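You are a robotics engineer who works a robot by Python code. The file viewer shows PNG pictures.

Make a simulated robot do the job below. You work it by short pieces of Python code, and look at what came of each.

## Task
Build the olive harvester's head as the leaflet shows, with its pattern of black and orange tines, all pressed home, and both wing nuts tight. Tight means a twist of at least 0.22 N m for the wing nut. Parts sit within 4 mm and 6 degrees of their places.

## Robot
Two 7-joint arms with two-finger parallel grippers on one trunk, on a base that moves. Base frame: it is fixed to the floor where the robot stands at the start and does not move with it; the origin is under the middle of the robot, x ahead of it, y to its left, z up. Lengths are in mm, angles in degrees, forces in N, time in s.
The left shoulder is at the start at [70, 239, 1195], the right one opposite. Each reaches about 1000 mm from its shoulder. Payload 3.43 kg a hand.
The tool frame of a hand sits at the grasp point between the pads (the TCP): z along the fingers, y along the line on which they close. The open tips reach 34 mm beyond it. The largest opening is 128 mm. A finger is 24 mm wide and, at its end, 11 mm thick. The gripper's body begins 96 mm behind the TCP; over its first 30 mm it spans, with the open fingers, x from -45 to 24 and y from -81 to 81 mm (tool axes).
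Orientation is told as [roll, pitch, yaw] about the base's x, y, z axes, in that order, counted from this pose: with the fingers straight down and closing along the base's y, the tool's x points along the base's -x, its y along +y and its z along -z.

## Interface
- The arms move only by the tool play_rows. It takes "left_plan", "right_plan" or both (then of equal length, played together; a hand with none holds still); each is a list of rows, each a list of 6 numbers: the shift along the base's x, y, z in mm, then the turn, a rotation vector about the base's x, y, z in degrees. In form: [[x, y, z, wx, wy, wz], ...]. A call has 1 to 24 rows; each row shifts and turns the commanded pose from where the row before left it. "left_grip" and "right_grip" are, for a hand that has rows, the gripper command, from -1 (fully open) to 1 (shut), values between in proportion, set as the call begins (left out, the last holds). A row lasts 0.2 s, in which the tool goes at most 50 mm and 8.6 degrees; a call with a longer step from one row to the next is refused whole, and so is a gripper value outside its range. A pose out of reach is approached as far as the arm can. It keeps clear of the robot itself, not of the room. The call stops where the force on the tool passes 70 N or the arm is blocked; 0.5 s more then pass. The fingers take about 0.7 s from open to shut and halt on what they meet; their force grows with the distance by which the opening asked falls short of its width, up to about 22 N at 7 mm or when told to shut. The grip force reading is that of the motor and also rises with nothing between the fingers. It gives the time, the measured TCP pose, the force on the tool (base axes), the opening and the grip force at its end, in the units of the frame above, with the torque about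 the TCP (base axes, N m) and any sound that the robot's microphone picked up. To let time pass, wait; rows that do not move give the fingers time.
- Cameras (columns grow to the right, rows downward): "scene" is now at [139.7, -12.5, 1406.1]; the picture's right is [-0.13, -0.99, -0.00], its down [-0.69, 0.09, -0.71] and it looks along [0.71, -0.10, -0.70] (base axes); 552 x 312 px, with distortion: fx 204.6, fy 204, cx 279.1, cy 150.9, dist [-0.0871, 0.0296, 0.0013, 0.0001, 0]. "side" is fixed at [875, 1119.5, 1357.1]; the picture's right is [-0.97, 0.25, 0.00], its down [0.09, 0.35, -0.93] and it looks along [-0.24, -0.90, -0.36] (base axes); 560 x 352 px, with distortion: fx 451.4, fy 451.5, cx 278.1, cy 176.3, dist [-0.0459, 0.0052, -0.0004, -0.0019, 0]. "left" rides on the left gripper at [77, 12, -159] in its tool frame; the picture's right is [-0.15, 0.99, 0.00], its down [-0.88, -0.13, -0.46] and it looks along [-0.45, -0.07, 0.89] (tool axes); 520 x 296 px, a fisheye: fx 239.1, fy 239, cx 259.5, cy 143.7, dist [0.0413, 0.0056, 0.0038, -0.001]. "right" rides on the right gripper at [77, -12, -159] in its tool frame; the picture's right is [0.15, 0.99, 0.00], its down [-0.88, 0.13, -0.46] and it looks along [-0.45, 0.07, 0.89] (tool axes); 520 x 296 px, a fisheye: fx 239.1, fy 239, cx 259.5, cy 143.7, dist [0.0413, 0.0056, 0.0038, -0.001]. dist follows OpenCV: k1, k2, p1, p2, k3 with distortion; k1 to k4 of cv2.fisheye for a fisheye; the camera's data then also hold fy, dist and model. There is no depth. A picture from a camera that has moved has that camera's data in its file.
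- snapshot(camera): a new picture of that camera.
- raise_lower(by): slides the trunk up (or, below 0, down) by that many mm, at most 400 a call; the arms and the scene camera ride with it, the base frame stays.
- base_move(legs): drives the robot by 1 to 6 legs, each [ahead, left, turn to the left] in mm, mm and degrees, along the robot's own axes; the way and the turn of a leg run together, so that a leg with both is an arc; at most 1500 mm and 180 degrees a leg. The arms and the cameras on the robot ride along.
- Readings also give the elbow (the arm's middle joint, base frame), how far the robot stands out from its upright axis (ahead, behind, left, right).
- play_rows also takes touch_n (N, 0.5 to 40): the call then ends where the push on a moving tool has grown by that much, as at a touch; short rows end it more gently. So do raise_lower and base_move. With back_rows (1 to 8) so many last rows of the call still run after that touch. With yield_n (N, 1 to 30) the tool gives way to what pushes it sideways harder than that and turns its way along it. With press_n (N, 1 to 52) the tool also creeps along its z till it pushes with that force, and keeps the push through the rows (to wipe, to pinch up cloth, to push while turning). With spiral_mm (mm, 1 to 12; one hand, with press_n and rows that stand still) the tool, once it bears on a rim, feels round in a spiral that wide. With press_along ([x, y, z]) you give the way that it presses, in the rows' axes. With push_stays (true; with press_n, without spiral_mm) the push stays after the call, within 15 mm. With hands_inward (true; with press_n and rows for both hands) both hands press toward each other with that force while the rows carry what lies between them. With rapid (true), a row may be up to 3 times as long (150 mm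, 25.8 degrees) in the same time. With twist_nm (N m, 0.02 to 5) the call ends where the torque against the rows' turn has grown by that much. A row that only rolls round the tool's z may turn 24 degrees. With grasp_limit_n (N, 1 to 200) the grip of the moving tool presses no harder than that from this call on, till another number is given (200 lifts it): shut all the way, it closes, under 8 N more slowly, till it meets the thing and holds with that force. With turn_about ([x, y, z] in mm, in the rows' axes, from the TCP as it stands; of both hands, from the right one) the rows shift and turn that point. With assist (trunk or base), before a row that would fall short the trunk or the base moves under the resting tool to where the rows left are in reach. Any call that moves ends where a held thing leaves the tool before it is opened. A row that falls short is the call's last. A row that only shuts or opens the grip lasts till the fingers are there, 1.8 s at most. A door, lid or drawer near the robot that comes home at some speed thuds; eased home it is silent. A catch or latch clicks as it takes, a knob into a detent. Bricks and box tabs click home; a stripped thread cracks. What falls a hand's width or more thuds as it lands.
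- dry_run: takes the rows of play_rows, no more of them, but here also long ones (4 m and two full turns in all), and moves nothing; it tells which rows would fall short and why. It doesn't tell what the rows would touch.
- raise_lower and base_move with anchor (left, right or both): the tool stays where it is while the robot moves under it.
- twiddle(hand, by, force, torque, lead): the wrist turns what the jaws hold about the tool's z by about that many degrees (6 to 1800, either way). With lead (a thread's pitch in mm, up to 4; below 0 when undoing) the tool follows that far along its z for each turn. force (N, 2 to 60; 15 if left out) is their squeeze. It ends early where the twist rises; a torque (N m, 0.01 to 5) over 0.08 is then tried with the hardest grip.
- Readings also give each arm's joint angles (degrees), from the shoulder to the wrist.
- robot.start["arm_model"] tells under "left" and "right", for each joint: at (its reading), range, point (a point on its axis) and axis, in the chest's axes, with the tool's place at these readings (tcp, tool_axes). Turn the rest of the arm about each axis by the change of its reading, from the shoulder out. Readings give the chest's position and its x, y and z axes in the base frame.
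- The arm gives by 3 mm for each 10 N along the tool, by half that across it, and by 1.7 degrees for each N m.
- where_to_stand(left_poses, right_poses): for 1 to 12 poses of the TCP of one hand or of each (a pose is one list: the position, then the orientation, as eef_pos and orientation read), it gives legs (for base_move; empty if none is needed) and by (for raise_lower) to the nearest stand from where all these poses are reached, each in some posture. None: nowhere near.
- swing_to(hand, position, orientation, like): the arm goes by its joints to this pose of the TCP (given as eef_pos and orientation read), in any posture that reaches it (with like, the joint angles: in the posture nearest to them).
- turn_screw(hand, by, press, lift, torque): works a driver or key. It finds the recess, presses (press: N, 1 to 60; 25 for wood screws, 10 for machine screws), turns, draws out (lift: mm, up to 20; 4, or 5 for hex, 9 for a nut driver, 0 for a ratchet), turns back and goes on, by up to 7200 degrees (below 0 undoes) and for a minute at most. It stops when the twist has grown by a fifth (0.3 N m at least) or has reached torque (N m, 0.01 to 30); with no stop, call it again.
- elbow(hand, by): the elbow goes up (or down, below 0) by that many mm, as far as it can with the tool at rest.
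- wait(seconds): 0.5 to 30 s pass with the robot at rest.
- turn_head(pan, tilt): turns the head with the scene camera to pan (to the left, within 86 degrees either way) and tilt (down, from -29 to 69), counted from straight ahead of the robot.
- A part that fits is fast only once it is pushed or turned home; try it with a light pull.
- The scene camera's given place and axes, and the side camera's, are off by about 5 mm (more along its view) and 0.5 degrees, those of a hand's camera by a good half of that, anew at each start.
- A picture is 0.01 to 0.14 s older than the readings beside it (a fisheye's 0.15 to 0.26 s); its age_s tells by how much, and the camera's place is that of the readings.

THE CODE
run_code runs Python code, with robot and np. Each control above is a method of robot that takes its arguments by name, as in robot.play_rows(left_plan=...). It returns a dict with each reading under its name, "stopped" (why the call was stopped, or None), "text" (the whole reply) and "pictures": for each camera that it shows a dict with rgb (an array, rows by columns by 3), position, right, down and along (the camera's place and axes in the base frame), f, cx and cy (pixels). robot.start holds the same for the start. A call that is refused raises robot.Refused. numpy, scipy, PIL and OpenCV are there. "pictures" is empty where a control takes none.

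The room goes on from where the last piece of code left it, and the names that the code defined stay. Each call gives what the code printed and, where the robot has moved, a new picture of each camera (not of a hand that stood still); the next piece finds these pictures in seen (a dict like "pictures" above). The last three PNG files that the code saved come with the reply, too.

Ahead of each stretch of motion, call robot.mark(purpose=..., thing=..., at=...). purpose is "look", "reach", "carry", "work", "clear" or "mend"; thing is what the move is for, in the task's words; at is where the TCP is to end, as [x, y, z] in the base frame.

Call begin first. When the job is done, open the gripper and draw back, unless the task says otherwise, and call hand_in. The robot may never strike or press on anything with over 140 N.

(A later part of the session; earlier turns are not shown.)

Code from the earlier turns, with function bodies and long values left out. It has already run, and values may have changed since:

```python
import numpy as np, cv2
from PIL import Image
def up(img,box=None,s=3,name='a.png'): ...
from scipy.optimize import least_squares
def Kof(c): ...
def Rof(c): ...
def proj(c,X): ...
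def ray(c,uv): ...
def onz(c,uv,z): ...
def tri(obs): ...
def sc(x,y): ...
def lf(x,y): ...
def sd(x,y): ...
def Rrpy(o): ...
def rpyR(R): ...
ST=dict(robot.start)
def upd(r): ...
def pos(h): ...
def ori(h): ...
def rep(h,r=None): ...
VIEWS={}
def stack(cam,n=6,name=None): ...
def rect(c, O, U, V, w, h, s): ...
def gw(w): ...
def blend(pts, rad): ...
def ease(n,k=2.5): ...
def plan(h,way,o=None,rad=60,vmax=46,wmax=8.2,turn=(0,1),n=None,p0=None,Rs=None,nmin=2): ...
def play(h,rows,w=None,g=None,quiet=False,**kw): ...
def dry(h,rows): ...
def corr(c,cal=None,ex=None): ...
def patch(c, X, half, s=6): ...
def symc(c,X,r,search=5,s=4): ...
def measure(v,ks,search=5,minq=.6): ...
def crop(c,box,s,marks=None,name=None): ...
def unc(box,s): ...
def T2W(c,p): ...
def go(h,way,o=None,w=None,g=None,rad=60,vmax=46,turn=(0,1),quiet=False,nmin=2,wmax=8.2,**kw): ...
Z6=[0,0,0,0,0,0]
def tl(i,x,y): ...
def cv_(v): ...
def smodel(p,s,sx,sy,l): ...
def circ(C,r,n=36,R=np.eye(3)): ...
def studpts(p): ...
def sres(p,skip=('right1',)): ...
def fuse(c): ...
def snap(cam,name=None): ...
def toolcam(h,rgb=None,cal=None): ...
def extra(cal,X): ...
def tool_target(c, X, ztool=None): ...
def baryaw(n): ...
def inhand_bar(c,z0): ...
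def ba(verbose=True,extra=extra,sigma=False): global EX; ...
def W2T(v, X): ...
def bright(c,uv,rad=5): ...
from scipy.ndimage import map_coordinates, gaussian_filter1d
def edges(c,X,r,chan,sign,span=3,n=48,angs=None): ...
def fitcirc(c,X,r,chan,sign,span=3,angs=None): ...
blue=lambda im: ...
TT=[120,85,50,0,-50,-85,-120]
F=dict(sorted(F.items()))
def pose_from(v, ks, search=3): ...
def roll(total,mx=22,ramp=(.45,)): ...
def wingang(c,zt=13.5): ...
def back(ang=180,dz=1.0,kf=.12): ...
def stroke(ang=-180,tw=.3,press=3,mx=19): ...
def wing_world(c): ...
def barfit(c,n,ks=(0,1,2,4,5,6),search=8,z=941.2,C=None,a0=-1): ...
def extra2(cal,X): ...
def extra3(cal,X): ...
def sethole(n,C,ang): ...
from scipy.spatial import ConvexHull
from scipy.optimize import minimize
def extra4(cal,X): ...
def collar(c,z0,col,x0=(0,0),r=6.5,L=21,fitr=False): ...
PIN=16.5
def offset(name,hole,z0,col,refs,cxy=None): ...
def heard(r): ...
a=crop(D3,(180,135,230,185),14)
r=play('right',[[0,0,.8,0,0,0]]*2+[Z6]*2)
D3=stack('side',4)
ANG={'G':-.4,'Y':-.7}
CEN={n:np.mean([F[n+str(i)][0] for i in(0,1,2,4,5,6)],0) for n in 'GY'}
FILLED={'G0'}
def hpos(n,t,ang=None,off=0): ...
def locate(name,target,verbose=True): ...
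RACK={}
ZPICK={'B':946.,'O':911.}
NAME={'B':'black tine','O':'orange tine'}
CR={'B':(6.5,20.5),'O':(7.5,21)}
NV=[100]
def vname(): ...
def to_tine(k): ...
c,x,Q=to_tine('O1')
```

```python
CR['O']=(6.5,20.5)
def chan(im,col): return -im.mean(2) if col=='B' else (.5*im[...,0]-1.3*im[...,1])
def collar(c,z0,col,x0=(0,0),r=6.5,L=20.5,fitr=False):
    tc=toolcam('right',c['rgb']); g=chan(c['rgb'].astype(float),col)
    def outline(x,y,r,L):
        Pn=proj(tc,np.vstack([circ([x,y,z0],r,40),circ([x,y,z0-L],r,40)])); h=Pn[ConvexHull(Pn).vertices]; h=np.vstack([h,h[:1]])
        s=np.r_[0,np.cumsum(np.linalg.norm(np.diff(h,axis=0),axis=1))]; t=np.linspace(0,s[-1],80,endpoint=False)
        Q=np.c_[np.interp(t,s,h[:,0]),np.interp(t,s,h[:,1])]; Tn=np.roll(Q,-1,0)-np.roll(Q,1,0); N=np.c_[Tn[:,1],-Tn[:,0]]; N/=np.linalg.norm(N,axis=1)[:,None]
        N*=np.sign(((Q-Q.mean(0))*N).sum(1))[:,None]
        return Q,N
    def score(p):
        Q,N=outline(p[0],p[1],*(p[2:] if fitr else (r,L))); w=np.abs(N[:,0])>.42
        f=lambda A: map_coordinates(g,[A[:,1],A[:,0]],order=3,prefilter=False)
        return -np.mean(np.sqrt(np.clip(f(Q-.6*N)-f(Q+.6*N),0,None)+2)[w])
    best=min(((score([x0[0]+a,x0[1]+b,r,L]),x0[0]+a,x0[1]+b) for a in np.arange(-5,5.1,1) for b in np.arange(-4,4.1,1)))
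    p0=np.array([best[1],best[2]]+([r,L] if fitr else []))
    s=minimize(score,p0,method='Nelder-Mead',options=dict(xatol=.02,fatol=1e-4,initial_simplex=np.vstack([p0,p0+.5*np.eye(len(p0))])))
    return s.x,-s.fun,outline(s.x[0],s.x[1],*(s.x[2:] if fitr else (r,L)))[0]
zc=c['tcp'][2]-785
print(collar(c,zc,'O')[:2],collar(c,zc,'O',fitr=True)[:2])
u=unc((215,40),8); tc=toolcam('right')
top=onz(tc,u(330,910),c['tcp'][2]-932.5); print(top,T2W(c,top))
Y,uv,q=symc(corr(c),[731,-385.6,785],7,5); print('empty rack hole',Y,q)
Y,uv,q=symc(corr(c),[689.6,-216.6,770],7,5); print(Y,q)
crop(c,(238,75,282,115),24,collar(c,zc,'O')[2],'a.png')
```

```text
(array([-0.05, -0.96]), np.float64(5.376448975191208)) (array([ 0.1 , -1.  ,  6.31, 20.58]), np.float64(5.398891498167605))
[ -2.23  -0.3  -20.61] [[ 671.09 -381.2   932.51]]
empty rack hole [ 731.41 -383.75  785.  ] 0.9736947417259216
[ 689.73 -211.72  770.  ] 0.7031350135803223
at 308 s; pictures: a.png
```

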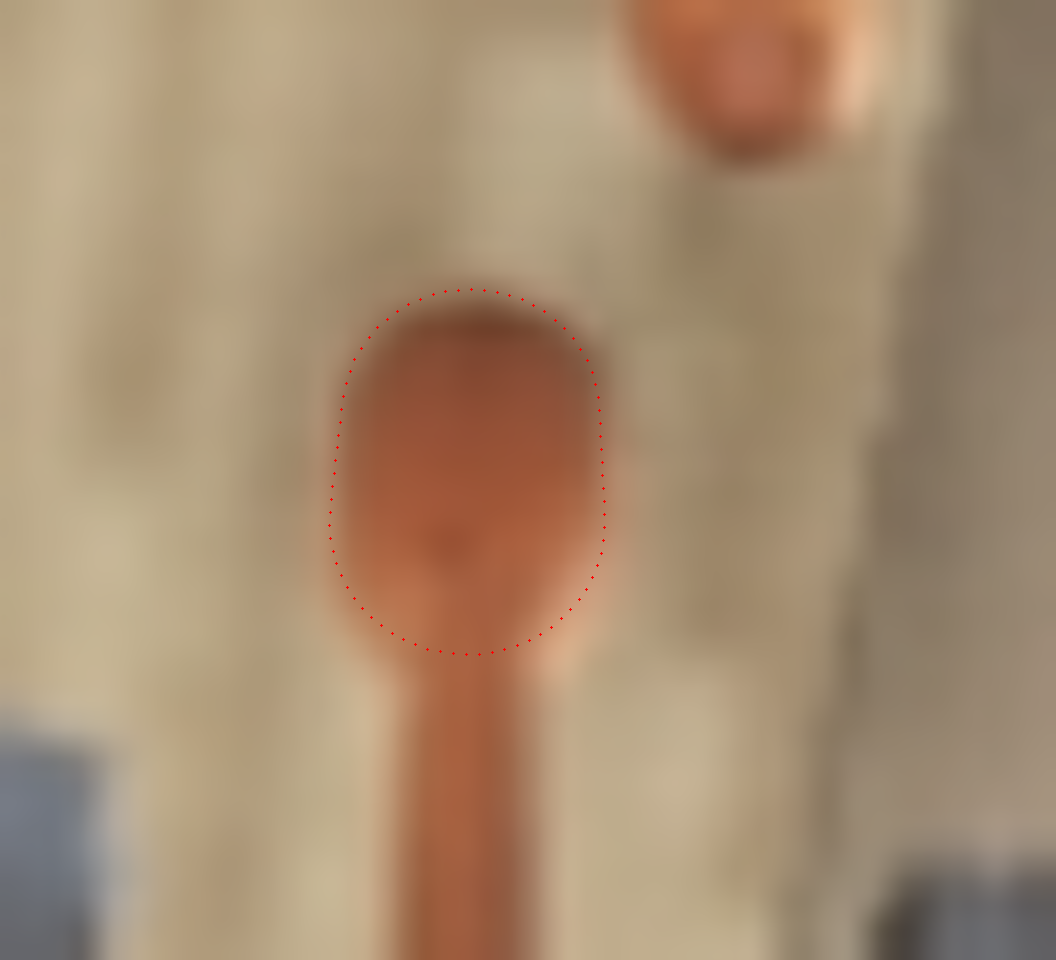

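```python
CH=[1]
def chan(im,col):
    if col=='B': return -im.mean(2)
    return [(.5*im[...,0]-1.3*im[...,1]),(1.1*im[...,0]-1.4*im[...,1]),1.5*(im[...,0]-im[...,1])][CH[0]]
HELD={}
def grip_carry(k,target):
    play('right',[Z6]*2,g=1,quiet=True)
    c=stack('right',2,vname()); zp=.5*(c['tcp'][2]+pos('right')[2]); w=ST['right_gripper_width']
    print('  gripped w',w,'F',ST['right_contact_force'],'zp %.1f'%zp)
    if not 3<w<8: return False
    z0=zp-785; HELD.update(k=k,z0=z0,target=target,col=k[0])
    H=hpos(target[0],TT[int(target[1])]); p=pos('right'); seat=940.6+z0; HELD['seat']=seat
    robot.mark(purpose='carry',thing=NAME[k[0]],at=[H[0],H[1],seat])
    cross=TT[int(target[1])]>0
    zc=seat+PIN+(42 if cross else 30); zs=seat+PIN+6.5
    if cross: way=[[p[0],p[1],zc-35],[.35*p[0]+.65*H[0],-300,zc+4],[H[0],H[1],zc],[H[0],H[1],zs+5]]; rad=[70,45,22]
    else: way=[[p[0],p[1],zc+14],[H[0],H[1],zc+6],[H[0],H[1],zs+5]]; rad=[70,20]
    rows=np.vstack([plan('right',way,[0,0,89],rad=rad),[[0,0,-3,0,0,0],[0,0,-2,0,0,0],Z6,Z6]])
    path=p+np.cumsum(rows[:,:3],0); near=path[(path[:,1]>-305)&(np.abs(path[:,1]-H[1])>12)]
    if len(near): print('  lowest pin height over the head %.0f'%(near[:,2].min()-z0-PIN))
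    d=robot.dry_run(right_plan=rows.tolist())
    if 'every row' not in d['text']: print(d['text']); return False
    r=play('right',rows); return not r['stopped']
def aim():
    nm=vname(); c=stack('right',3,nm); H=locate(nm,HELD['target']); z0=HELD['z0']
    x,sc_,Q=collar(c,z0,HELD['col']); h=W2T(nm,H)[0]; d=c['Rt']@(h-np.r_[x,z0+PIN])
    print('  aim: collar',x,'%.1f'%sc_,'hole',h,'d',d,'tcp',c['tcp'],rpyR(c['Rt']))
    HELD['d']=d; HELD['view']=nm
    return d,crop(c,(232,58,288,118),11,np.vstack([Q,proj(toolcam('right'),circ(h,7.8,20))]))
if grip_carry('O1','G1'):
    d,im=aim()
    for ch in(0,2): CH[0]=ch; print(collar(VIEWS[HELD['view']],HELD['z0'],'O')[:2])
    CH[0]=1
    D3=stack('side',4); Image.fromarray(np.hstack([im,crop(D3,(175,125,235,185),11)])).save('a.png')
```

```text
gripped w 4.9 F [0.1, -1.2, 0.0] zp 911.9
  lowest pin height over the head 983
right t 313.1 p [783.1, -66.2, 1090.8] o [0.2, -0.1, 88.6] F [0.5, -0.6, 0.2] T [0.01, 0.04, -0.01] w 4.9 g 21.7 | stop: None
  locate: holes 4 tips 2 edges 8 rms 0.43 ex [ 0.23 -0.07  0.54  0.01 -0.01  0.01] ang [-0.77 -0.79]
  aim: collar [ 0.07 -0.31] 5.3 hole [  0.67  -0.04 150.72] d [-0.31 -0.59 -7.29] tcp [ 783.25  -66.5  1091.3 ] [ 0.21 -0.04 88.68]
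(array([ 0.53, -0.18]), np.float64(5.1690283944355135))
(array([-0.47, -0.38]), np.float64(5.519492131505207))
at 313 s; pictures: scene, right, side, a.png
```

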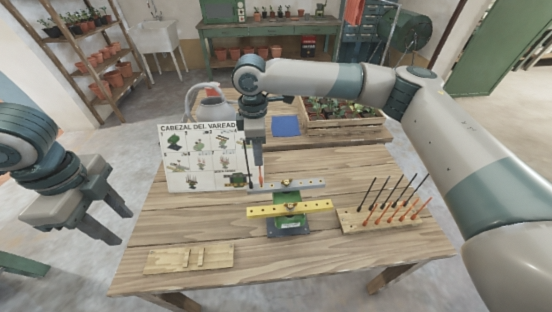

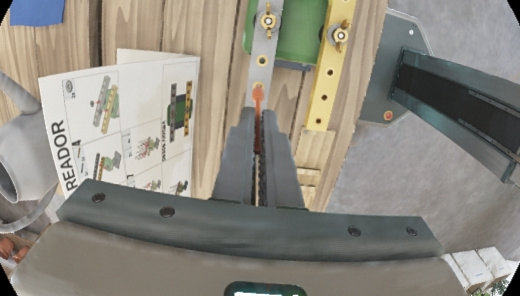

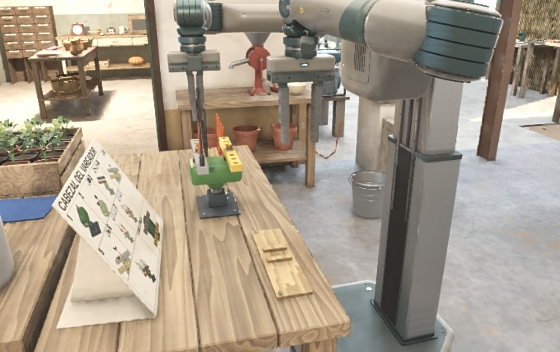

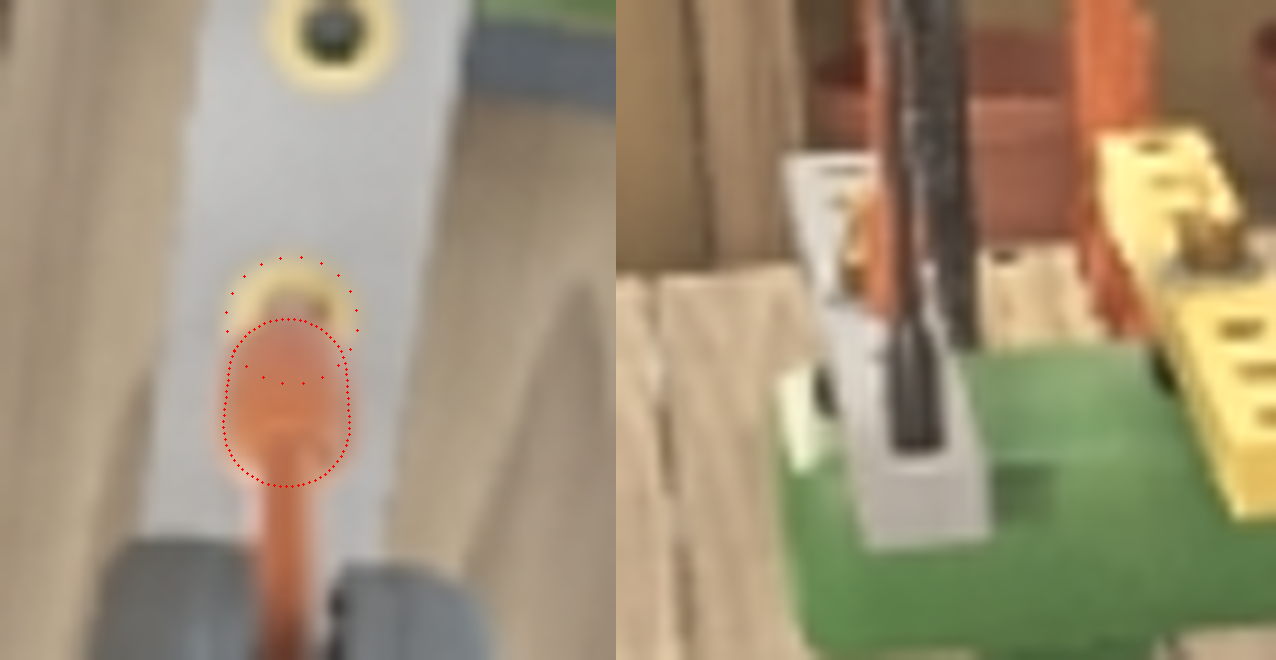

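```python
def insert():
    d=HELD['d']; gap=-d[2]; k=.75
    robot.mark(purpose='work',thing=NAME[HELD['col']],at=list(pos('right')+[d[0],d[1],-gap-PIN]))
    a=max(gap-2,1.); rows=[[d[0]*k*.7,d[1]*k*.7,-a*.45,0,0,0],[d[0]*k*.3,d[1]*k*.3,-a*.55,0,0,0],[0,0,-1.6,0,0,0],[0,0,-1.6,0,0,0],[0,0,-2.2,0,0,0]]
    rest=gap+PIN+1.0-a-5.4; n=int(np.ceil(rest/2.8)); rows+=[[0,0,-rest/n,0,0,0]]*n
    r=play('right',rows,touch_n=7); h=heard(r); z=pos('right')[2]; print('  heard',h,'above seat %.1f'%(z-HELD['seat']))
    if z-HELD['seat']>5: return False
    fz=ST['right_contact_force'][2]; f=np.array(ST['right_contact_force'])
    more=float(np.clip((9-fz)*.38,0,3.6))
    if more>.8 or not h:
        s=np.clip(f[:2]*.1,-.4,.4)
        r=play('right',[[s[0],s[1],-more/3,0,0,0]]+[[0,0,-more/3,0,0,0]]*2+[Z6],touch_n=14); h+=heard(r)
    print('  heard',h,'above seat %.1f'%(pos('right')[2]-HELD['seat']),'Fz',ST['right_contact_force'][2])
    ok=any('snap' in x for x in h) and abs(pos('right')[2]-HELD['seat'])<2.5
    if ok: FILLED.add(HELD['target'])
    return ok
ok=insert(); print(ok)
nm=vname(); c=stack('right',3,nm); H=locate(nm,'G1'); h=W2T(nm,H)[0]; print('seated: hole',h)
for ch in(0,1,2): CH[0]=ch; print(collar(c,HELD['z0'],'O')[:2])
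CH[0]=1
D3=stack('side',4); Image.fromarray(np.hstack([crop(c,(232,58,288,118),11),crop(D3,(175,125,235,185),11)])).save('a.png')
```

```text
right t 316.1 p [782.1, -67.5, 1067.8] o [-0.1, -0.4, 88.8] F [0.6, 3.4, -0.1] T [0.01, -0.03, 0.0] w 4.9 g 21.9 | stop: stopped in row 11 (right hand): the force on the tool changed by as much as was asked; the commanded pose now lies on the row's line, as far along as the tool got
  heard ['heard: snap'] above seat 0.3
right t 317.0 p [782.0, -67.3, 1067.7] o [-0.1, -0.3, 88.8] F [0.5, 3.2, 6.2] T [-0.09, 0.06, 0.04] w 4.9 g 22.3 | stop: None
  heard ['heard: snap'] above seat 0.2 Fz 6.2
True
  locate: holes 4 tips 2 edges 8 rms 0.35 ex [ 0.75 -0.26  0.13 -0.02 -0.05 -0.01] ang [-0.44 -0.81]
seated: hole [ -0.33  -0.37 127.02]
(array([-0.06, -0.24]), np.float64(5.1215632556723625))
(array([-0.24, -0.33]), np.float64(5.438836304871707))
(array([-0.49, -0.38]), np.float64(5.692907188913063))
at 317 s; pictures: scene, right, side, a.png
```

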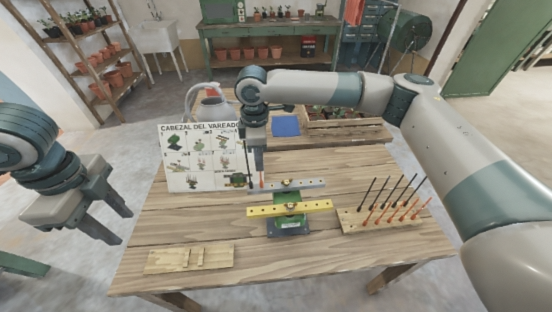

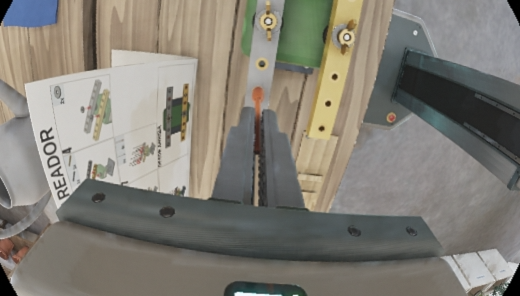

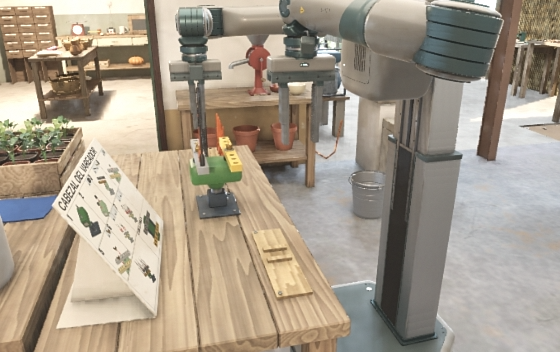

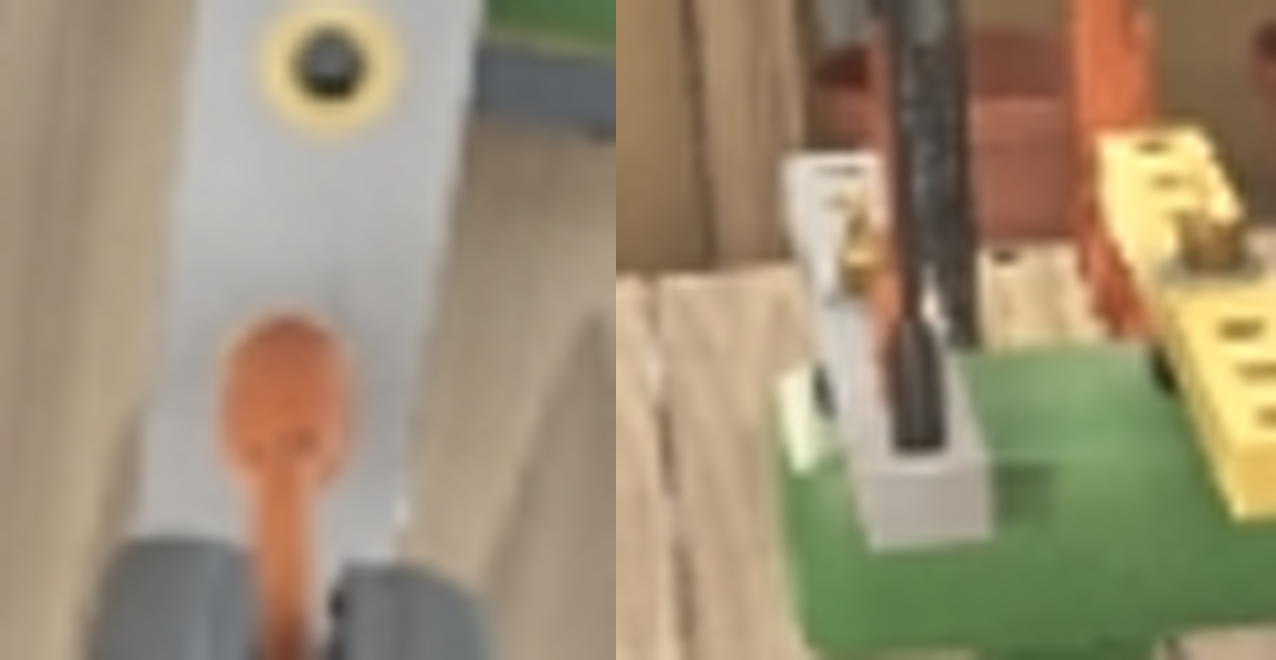

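```python
CH[0]=2
def fetch(k,target):
    o=to_tine(k)
    if o is None: return None
    c,x,Q=o; im0=crop(c,(232,58,288,178),5.5,Q)
    if abs(x[1])>2.2 or abs(x[0])>3.5:
        d=c['Rt']@np.r_[x,0]
        if abs(x[1])>4.2 or abs(x[0])>5: Image.fromarray(im0).save('a.png'); print('check the grip place'); return None
        play('right',[[d[0]*.7,d[1]*.7,0,0,0,0]],quiet=True)
    if not grip_carry(k,target): Image.fromarray(im0).save('a.png'); return None
    d,im=aim(); ims=[im0,im]
    if np.hypot(*d[:2])>1.6 and np.hypot(*d[:2])<6:
        dz=-max(-d[2]-3.5,0)
        play('right',[[d[0]*.75,d[1]*.75,dz*.6,0,0,0],[0,0,dz*.4,0,0,0],Z6,Z6],quiet=True); d,im=aim(); ims.append(im)
    return ims
def finish(ims):
    c=stack('right',2); D=stack('side',3)
    Image.fromarray(np.hstack(ims+[crop(c,(232,58,288,118),11)])).save('a.png')
ims=fetch('B2','G2')
if ims and np.hypot(*HELD['d'][:2])<1.6: ok=insert(); print(ok)
if ims: finish(ims)
```

```text
right t 322.6 p [729.3, -436.0, 943.5] o [0.0, 0.0, 88.8] F [-0.1, 0.5, -0.1] T [0.02, 0.01, -0.02] w 26.2 g 0.0 | stop: None
  at B2 collar [-2.44 -2.31] 5.1 tcp [ 729.36 -436.03  943.93] -> foot [ 731.63 -433.72  785.  ]
  gripped w 5.1 F [-0.9, -0.3, -0.4] zp 944.1
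  lowest pin height over the head 983
right t 328.5 p [781.8, -102.8, 1121.9] o [-0.1, 0.0, 88.7] F [0.1, 0.3, -0.3] T [0.0, -0.01, 0.02] w 5.1 g 21.8 | stop: None
  locate: holes 5 tips 0 edges 8 rms 0.42 ex [ 0.13 -0.7   1.28 -0.04 -0.01  0.06] ang [-0.51 -0.9 ]
  aim: collar [ 1.14 -0.12] 6.9 hole [ -0.78   1.03 181.19] d [-1.11  1.94 -5.55] tcp [ 782.67 -102.39 1122.81] [-0.03 -0.02 88.7 ]
  locate: holes 4 tips 1 edges 8 rms 0.33 ex [ 0.29 -0.27  0.15 -0.02 -0.03  0.  ] ang [-0.63 -0.93]
  aim: collar [ 1.24 -0.11] 6.7 hole [  0.56   0.29 180.17] d [-0.39  0.68 -4.53] tcp [ 782.33 -100.48 1120.55] [-0.06  0.14 88.81]
right t 332.0 p [780.7, -100.2, 1099.4] o [0.0, 0.1, 88.8] F [0.5, -0.5, 2.7] T [-0.08, 0.01, -0.01] w 5.1 g 22.1 | stop: None
  heard ['heard: snap'] above seat -0.3
right t 333.0 p [780.7, -99.9, 1099.3] o [0.1, 0.2, 88.8] F [-0.1, -0.9, 9.4] T [-0.11, 0.03, 0.03] w 5.1 g 22.0 | stop: None
  heard ['heard: snap'] above seat -0.4 Fz 9.4
True
at 333 s; pictures: scene, right, side
```

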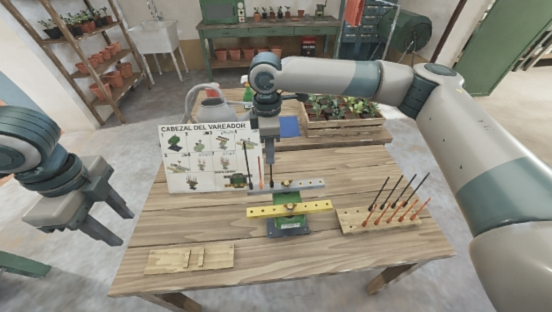

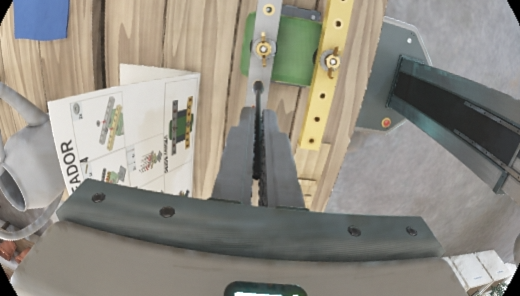

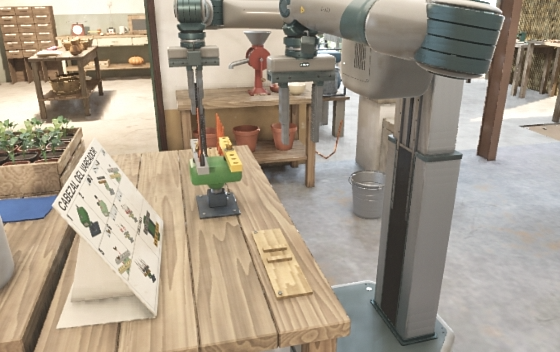

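```python
for k in RACK: RACK[k]=RACK[k]+[.9,1.2]
def finish(ims):
    c=stack('right',2); im=np.hstack(ims+[crop(c,(232,58,288,118),11)])
    if im.shape[1]>1560: im=cv2.resize(im,None,fx=1560/im.shape[1],fy=1560/im.shape[1],interpolation=cv2.INTER_AREA)
    Image.fromarray(im).save('a.png')
def tine(k,target):
    ims=fetch(k,target); ok=False
    if ims and np.hypot(*HELD['d'][:2])<1.6: ok=insert()
    if ims: finish(ims)
    print(k,target,ok); return ok
tine('B3','G4')
```

```text
right t 338.4 p [731.4, -485.3, 941.9] o [-0.1, -0.2, 88.8] F [-0.2, 0.3, 0.5] T [0.03, -0.05, 0.01] w 26.0 g 0.1 | stop: None
  at B3 collar [0.55 1.76] 6.4 tcp [ 731.16 -485.15  942.38] -> foot [ 729.7 -485.1  785. ]
  gripped w 5.4 F [-0.8, 0.4, 0.0] zp 942.3
  lowest pin height over the head 977
right t 343.4 p [780.7, -202.2, 1120.4] o [-0.7, 0.0, 88.8] F [1.0, -0.3, -1.0] T [0.0, 0.01, 0.04] w 5.3 g 22.0 | stop: None
  locate: holes 5 tips 0 edges 8 rms 0.42 ex [ 0.16  0.    0.01  0.01 -0.02  0.  ] ang [-0.41 -1.1 ]
  aim: collar [ 1.76 -0.39] 7.5 hole [ -0.34   1.98 179.56] d [-2.25  2.14 -5.78] tcp [ 780.92 -201.91 1119.68] [-0.71  0.08 88.75]
  locate: holes 3 tips 0 edges 8 rms 0.29 ex [-0.3  -0.41 -0.01 -0.05  0.03  0.04] ang [-0.58 -1.27]
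  aim: collar [ 1.95 -0.54] 6.9 hole [ -0.14  -0.04 177.84] d [-0.4   2.1  -4.04] tcp [ 777.92 -201.21 1118.16] [-0.71  0.04 88.76]
B3 G4 False
at 344 s; pictures: scene, right, side, a.png
```

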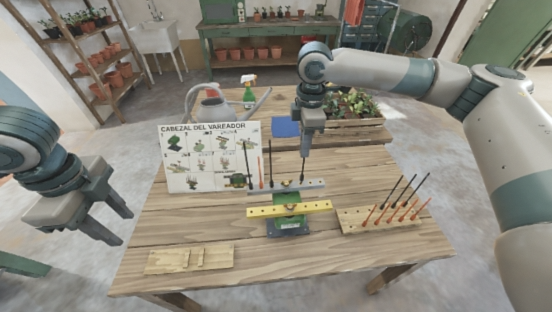

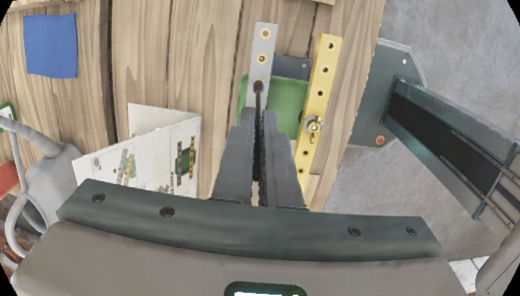

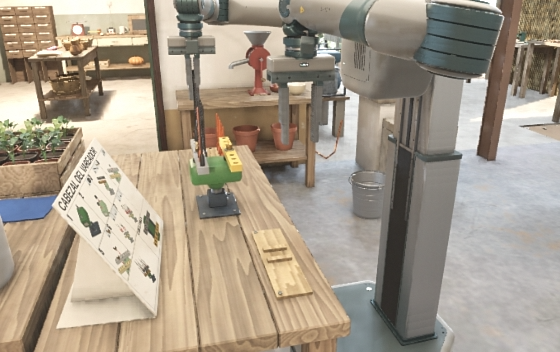

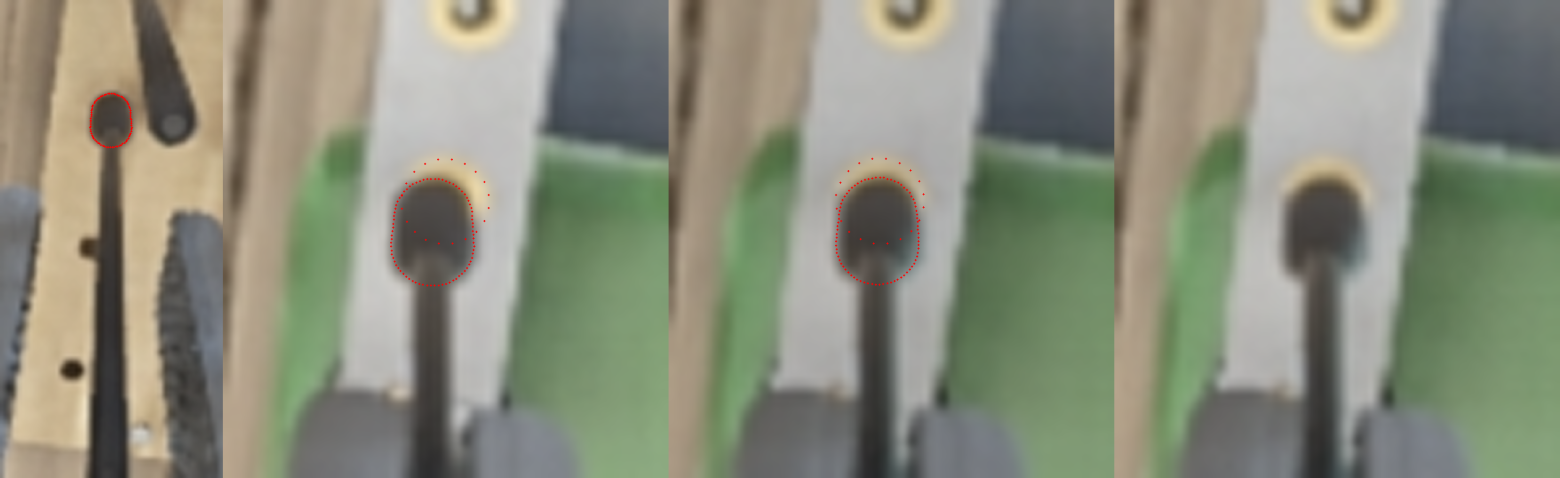

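```python
print(HELD, FILLED, ANG)
print(RACK)
print(pos('right'), ori('right'))
```

```text
{'k': 'B3', 'z0': np.float64(157.31163066943213), 'target': 'G4', 'col': 'B', 'seat': np.float64(1097.9116306694323), 'd': array([-0.4 ,  2.1 , -4.04]), 'view': 'right112'} {'G1', 'G2', 'G0'} {'G': np.float64(-0.5822019439849988), 'Y': np.float64(-1.2675161492064946)}
{'B1': array([ 731.8, -384.4]), 'O1': array([ 672.1, -383.3]), 'B2': array([ 730.8, -434.4]), 'O2': array([ 671.1, -433.3]), 'B3': array([ 729.8, -484.4]), 'O3': array([ 670.1, -483.3]), 'B4': array([ 728.8, -534.4]), 'O4': array([ 669.1, -533.3]), 'B5': array([ 727.8, -584.4]), 'O5': array([ 668.1, -583.3]), 'B6': array([ 726.8, -634.4]), 'O6': array([ 667.1, -633.3])}
[ 778.6 -201.8 1117.9] [[-0.02 -1.    0.01]
 [-1.    0.02 -0.  ]
 [ 0.   -0.01 -1.  ]]
at 344 s; pictures: none, as the robot has not moved
```

```python
H=hpos('G',TT[4])
robot.mark(purpose='carry',thing=NAME['B'],at=[H[0],H[1],HELD['seat']])
play('right',[[-0.3,1.6,0,0,0,0],Z6,Z6],quiet=True)
d,im=aim(); ok=False
if np.hypot(*d[:2])<1.6: ok=insert()
finish([im]); print(ok)
```

```text
locate: holes 5 tips 0 edges 8 rms 0.32 ex [ 0.41 -0.38 -0.   -0.04 -0.07  0.05] ang [-0.46 -1.09]
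  aim: collar [ 2.13 -0.47] 7.3 hole [  1.85  -0.81 177.65] d [ 0.4   0.26 -3.83] tcp [ 778.48 -198.86 1117.95] [-0.74  0.12 88.72]
right t 347.4 p [778.4, -199.4, 1099.4] o [-0.7, 0.0, 88.7] F [4.1, -0.8, 2.0] T [0.35, 0.62, -0.01] w 5.3 g 22.5 | stop: None
  heard ['heard: snap'] above seat 1.5
right t 348.4 p [778.8, -199.8, 1099.5] o [-0.5, 0.0, 88.6] F [2.9, -0.9, 10.7] T [0.05, 0.12, -0.03] w 5.3 g 21.6 | stop: None
  heard ['heard: snap'] above seat 1.6 Fz 10.7
True
at 348 s; pictures: scene, right, side, a.png
```

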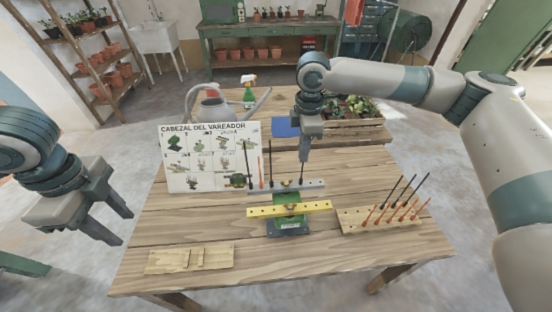

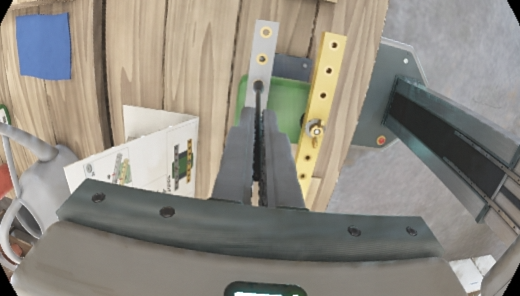

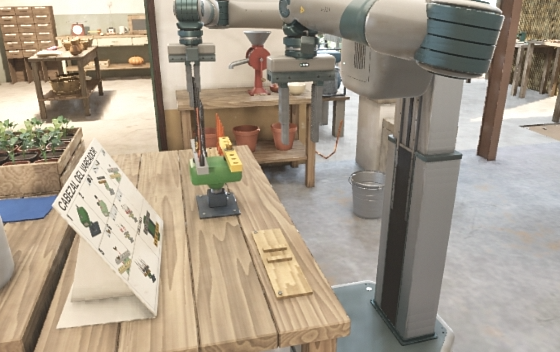

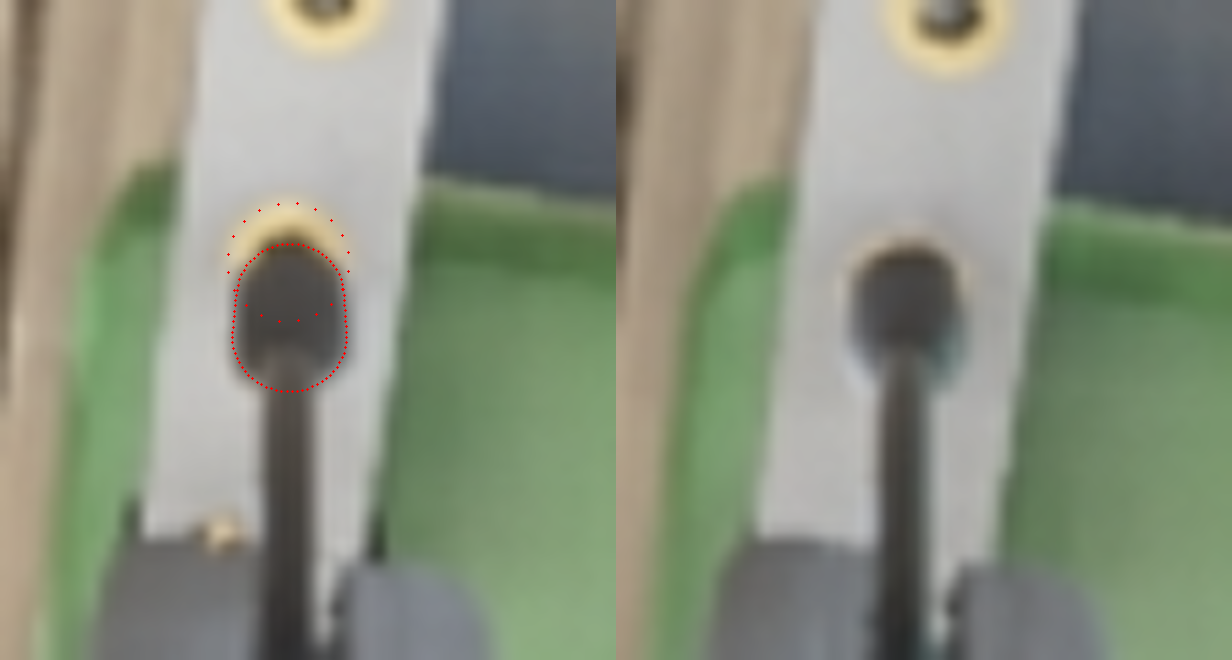

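```python
tine('O2','G5')
```

```text
right t 353.2 p [669.8, -435.5, 904.7] o [-0.5, -0.1, 88.8] F [-0.1, -0.6, 0.5] T [0.01, -0.02, 0.02] w 26.4 g 0.1 | stop: None
  at O2 collar [-1.64  0.63] 4.9 tcp [ 670.15 -435.1   904.57] -> foot [ 670.6  -433.25  785.  ]
  gripped w 5.1 F [-0.6, 0.4, 0.5] zp 904.7
  lowest pin height over the head 978
right t 357.9 p [781.0, -235.4, 1083.4] o [-0.1, 0.2, 89.2] F [-0.4, -1.0, 1.0] T [0.02, -0.01, 0.03] w 5.1 g 22.7 | stop: None
  locate: holes 4 tips 0 edges 8 rms 0.29 ex [ 0.09 -0.25  0.01 -0.03 -0.03  0.05] ang [-0.98 -0.91]
  aim: collar [-0.84 -0.45] 5.5 hole [  1.39   0.26 143.91] d [-0.71 -2.25 -7.71] tcp [ 779.77 -234.57 1084.16] [-0.17  0.18 89.2 ]
  locate: holes 4 tips 0 edges 8 rms 0.27 ex [ 0.03 -0.48 -0.17 -0.05 -0.02  0.03] ang [-1.   -1.03]
  aim: collar [-1.25 -0.18] 5.6 hole [ -1.11   0.06 141.17] d [-0.23 -0.16 -4.99] tcp [ 779.39 -236.68 1081.41] [-0.17  0.18 89.24]
right t 361.7 p [779.6, -238.0, 1061.1] o [-0.2, -0.1, 89.1] F [0.4, 1.0, -0.2] T [0.12, 0.05, 0.0] w 5.1 g 21.2 | stop: stopped in row 11 (right hand): the force on the tool changed by as much as was asked; the commanded pose now lies on the row's line, as far along as the tool got
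  heard ['heard: snap'] above seat 0.8
right t 362.7 p [779.7, -238.1, 1061.0] o [-0.1, -0.1, 89.1] F [-0.6, -0.7, 6.3] T [0.13, 0.16, 0.05] w 5.1 g 21.6 | stop: None
  heard ['heard: snap'] above seat 0.7 Fz 6.3
O2 G5 True
at 363 s; pictures: scene, right, side, a.png
```

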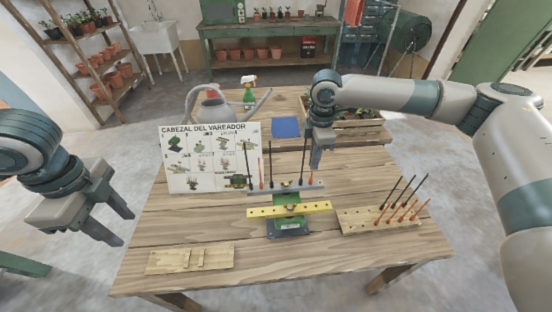

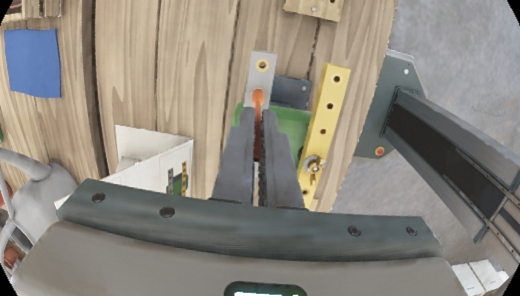

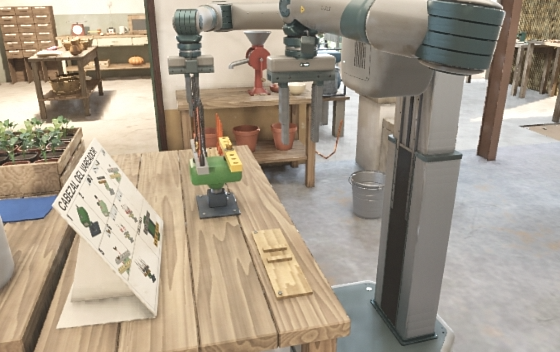

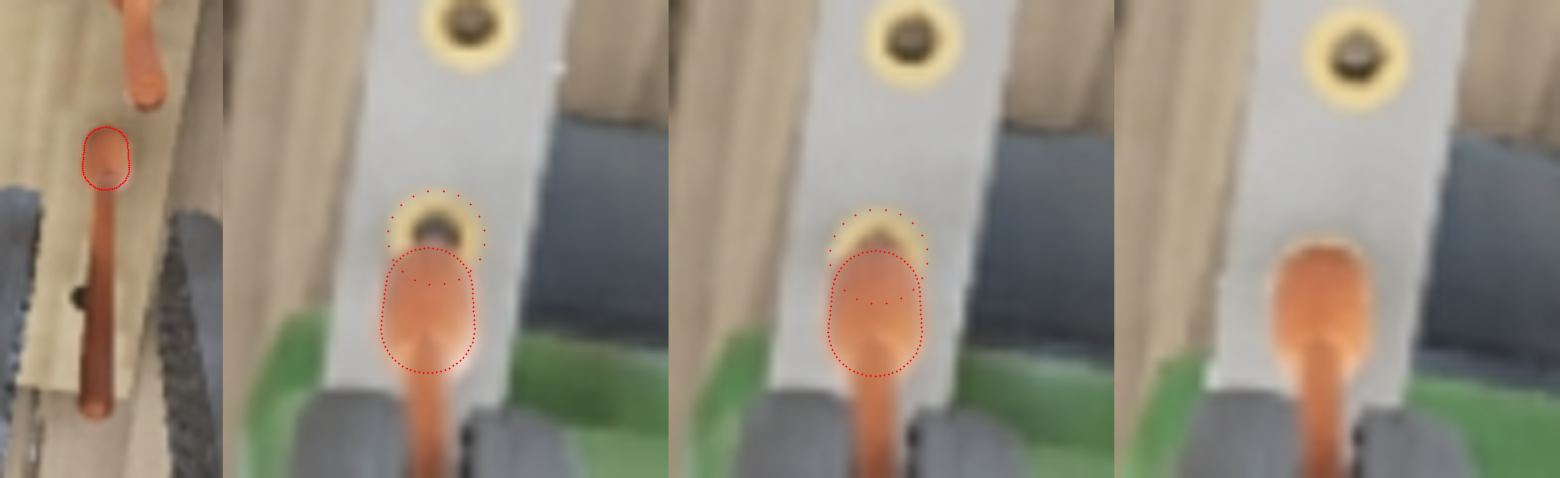

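```python
tine('B4','G6')
```

```text
right t 367.3 p [729.0, -536.2, 945.7] o [-0.1, 0.0, 89.2] F [0.1, -0.1, 0.9] T [0.01, 0.03, -0.01] w 26.0 g 0.1 | stop: None
  at B4 collar [ 0.08 -1.03] 6.7 tcp [ 728.63 -535.35  945.1 ] -> foot [ 729.79 -535.41  785.  ]
  gripped w 5.1 F [0.0, 0.1, -0.8] zp 945.4
  lowest pin height over the head 977
right t 372.1 p [779.5, -269.4, 1122.0] o [0.0, 0.2, 88.6] F [-0.2, 0.5, -0.6] T [0.0, 0.01, -0.02] w 5.1 g 21.9 | stop: None
  locate: holes 3 tips 0 edges 8 rms 0.26 ex [ 0.3  -0.18 -0.22 -0.02 -0.04 -0.  ] ang [-0.73 -0.96]
  aim: collar [ 0.82 -0.23] 6.9 hole [  1.55  -1.34 182.71] d [ 1.09 -0.77 -5.8 ] tcp [ 778.84 -269.39 1122.72] [-0.03  0.12 88.67]
right t 374.6 p [779.4, -271.3, 1100.3] o [-0.1, -0.1, 88.7] F [1.0, -0.4, 4.4] T [0.0, 0.03, -0.02] w 5.1 g 21.7 | stop: None
  heard ['heard: snap'] above seat -0.7
right t 375.6 p [779.2, -271.5, 1100.2] o [-0.1, -0.2, 88.7] F [-0.4, -0.5, 8.4] T [0.07, 0.09, 0.0] w 5.1 g 22.1 | stop: None
  heard ['heard: snap'] above seat -0.8 Fz 8.4
B4 G6 True
at 376 s; pictures: scene, right, side, a.png
```

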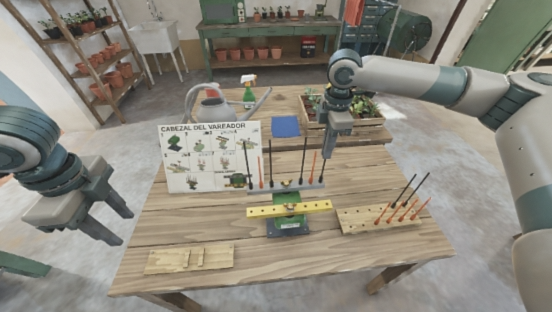

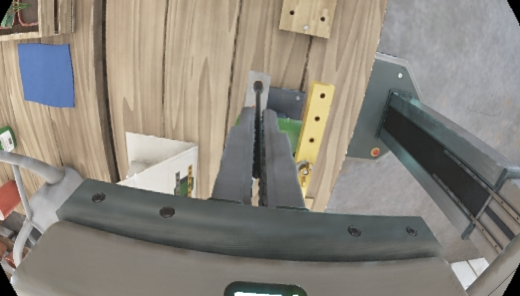

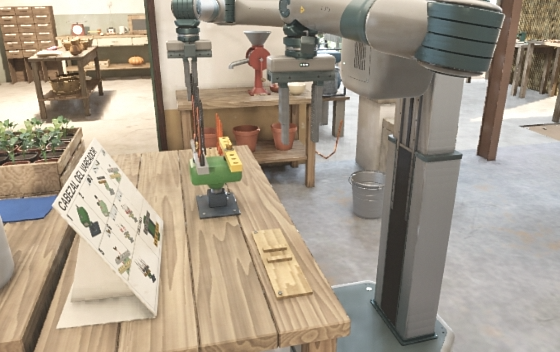

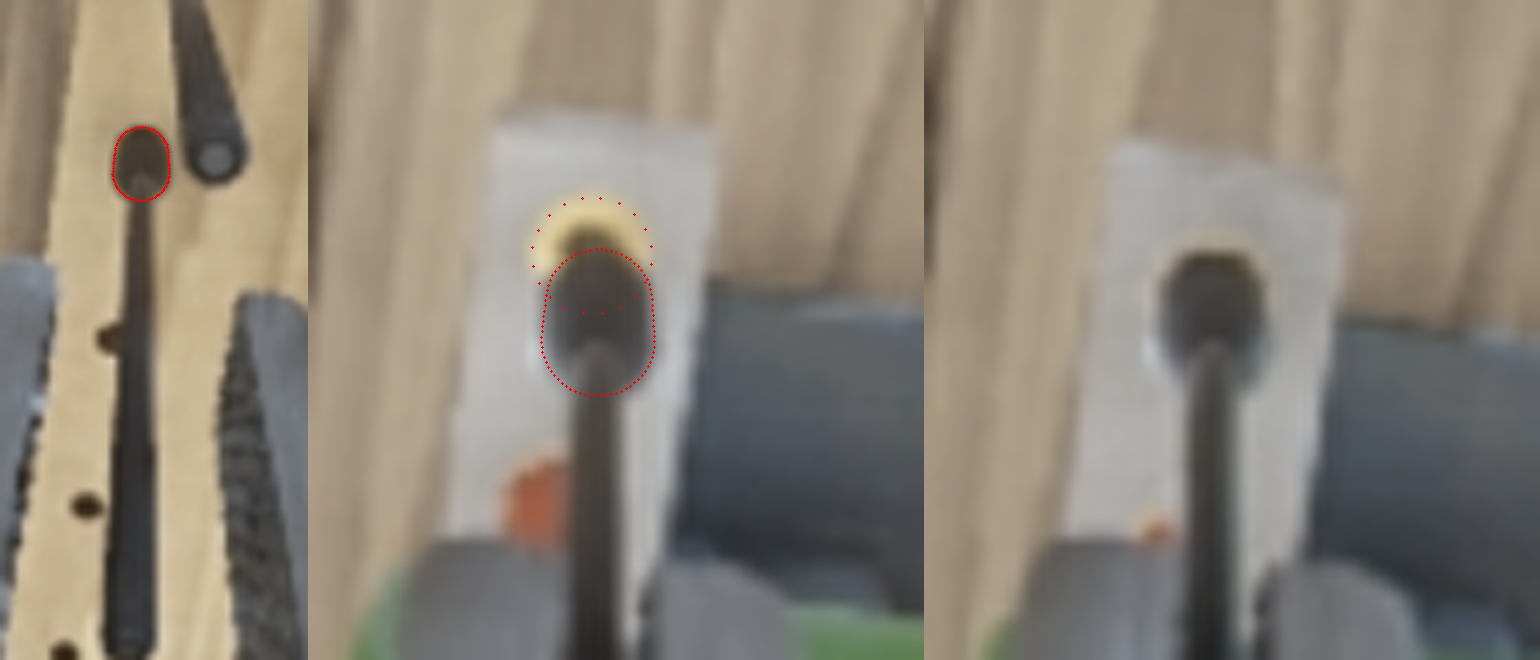

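```python
tine('O3','Y0')
```

```text
right t 380.2 p [669.3, -484.2, 909.1] o [-0.2, 0.0, 89.2] F [-0.5, -0.3, 0.7] T [0.0, 0.02, 0.0] w 26.4 g 0.0 | stop: None
  at O3 collar [0.33 0.87] 5.1 tcp [ 670.05 -483.13  908.15] -> foot [ 669.63 -483.53  785.  ]
  gripped w 5.2 F [-0.5, 0.1, -0.5] zp 908.9
  lowest pin height over the head 983
right t 386.0 p [693.0, -31.0, 1086.5] o [-0.2, 0.1, 89.2] F [-0.1, -0.6, -0.3] T [-0.01, -0.01, -0.04] w 5.2 g 22.3 | stop: None
  locate: holes 1 tips 0 edges 8 rms 0.17 ex [-0.14  0.26  0.13  0.03  0.02  0.  ] ang [-0.73 -0.76]
  aim: collar [-0.11 -0.44] 5.0 hole [  0.37   0.25 146.67] d [-0.67 -0.47 -6.31] tcp [ 692.56  -29.94 1086.72] [-0.17  0.09 89.22]
right t 388.5 p [693.1, -28.1, 1064.7] o [-0.2, 0.1, 89.2] F [-0.2, 0.1, 5.8] T [0.02, 0.05, 0.0] w 5.2 g 21.8 | stop: None
  heard ['heard: snap'] above seat 0.2
right t 389.4 p [693.4, -28.2, 1064.6] o [-0.1, 0.0, 89.1] F [-0.6, 2.1, 8.5] T [-0.02, 0.12, -0.01] w 5.2 g 21.4 | stop: None
  heard ['heard: snap'] above seat 0.1 Fz 8.5
O3 Y0 True
at 389 s; pictures: scene, right, side, a.png
```

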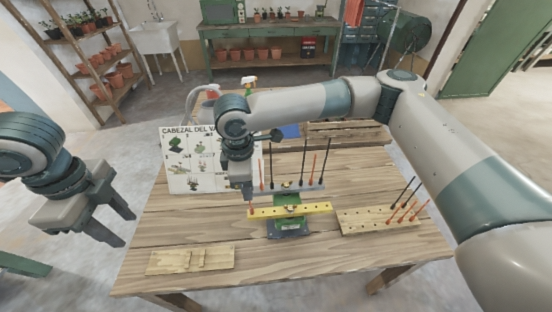

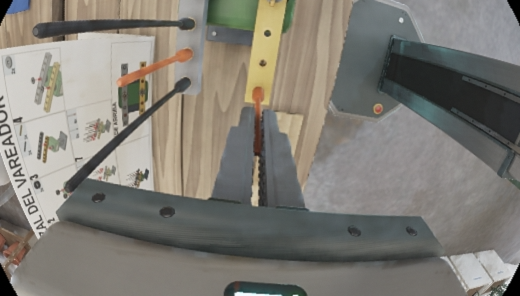

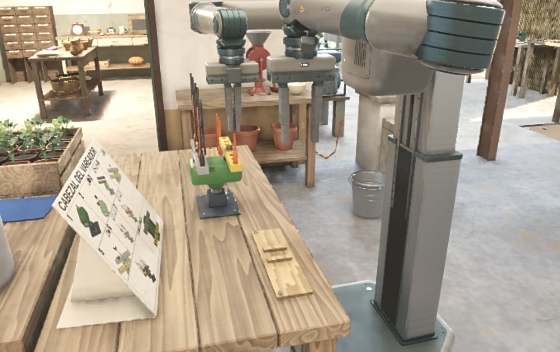

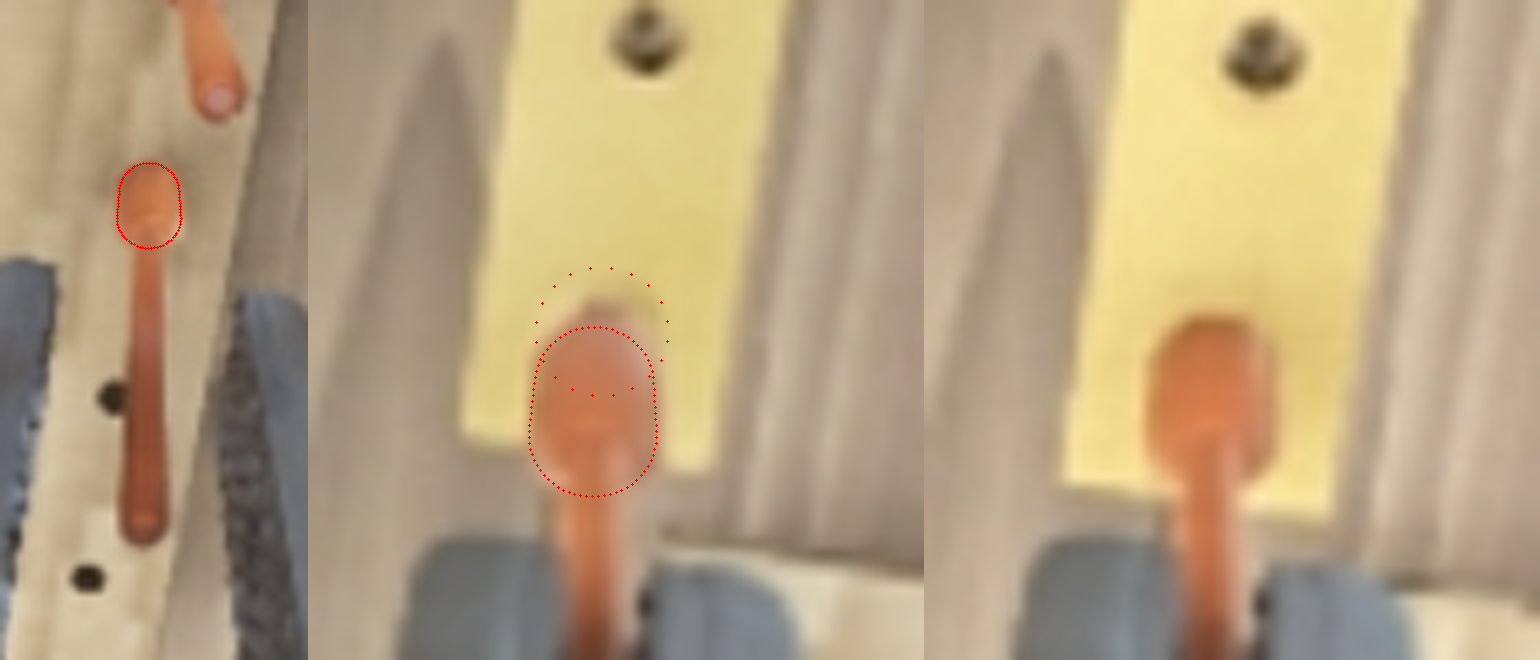

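```python
tine('B5','Y1')
```

```text
right t 395.4 p [727.6, -587.6, 943.7] o [-0.3, -0.3, 88.7] F [0.1, -0.5, 0.6] T [0.01, 0.0, -0.01] w 26.1 g 0.1 | stop: None
  at B5 collar [-2.12 -0.39] 4.8 tcp [ 727.67 -587.09  943.17] -> foot [ 728.84 -584.2   785.02]
  gripped w 4.9 F [0.0, -0.2, 0.7] zp 942.5
  lowest pin height over the head 983
right t 401.3 p [693.3, -65.6, 1121.7] o [-0.3, 0.2, 89.2] F [0.1, 0.1, 0.2] T [0.03, 0.0, 0.0] w 4.9 g 22.6 | stop: None
  locate: holes 1 tips 2 edges 8 rms 0.86 ex [ 0.1   0.39  1.26  0.09 -0.04  0.03] ang [-0.73 -0.94]
  aim: collar [-0.71 -0.5 ] 6.9 hole [  0.4    0.93 181.19] d [-1.4  -1.1  -7.17] tcp [ 693.14  -65.62 1122.13] [-0.31  0.14 89.16]
  locate: holes 0 tips 1 edges 8 rms 0.20 ex [ 0.42 -0.26  0.02 -0.02 -0.04 -0.04] ang [-0.73 -0.72]
  aim: collar [-0.62 -0.4 ] 6.9 hole [ -0.74  -0.76 177.46] d [ 0.38  0.1  -3.43] tcp [ 691.18  -64.66 1117.73] [-0.35  0.21 89.19]
right t 404.9 p [691.8, -66.1, 1098.3] o [0.0, -0.1, 89.3] F [0.3, -2.2, 2.8] T [0.04, 0.03, 0.0] w 4.9 g 21.8 | stop: None
  heard ['heard: snap'] above seat 0.2
right t 405.9 p [691.6, -66.0, 1098.2] o [-0.1, 0.0, 89.3] F [1.7, -0.7, 9.0] T [0.0, 0.09, 0.02] w 4.9 g 21.8 | stop: None
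  heard ['heard: snap'] above seat 0.1 Fz 9.0
B5 Y1 True
at 406 s; pictures: scene, right, side, a.png
```

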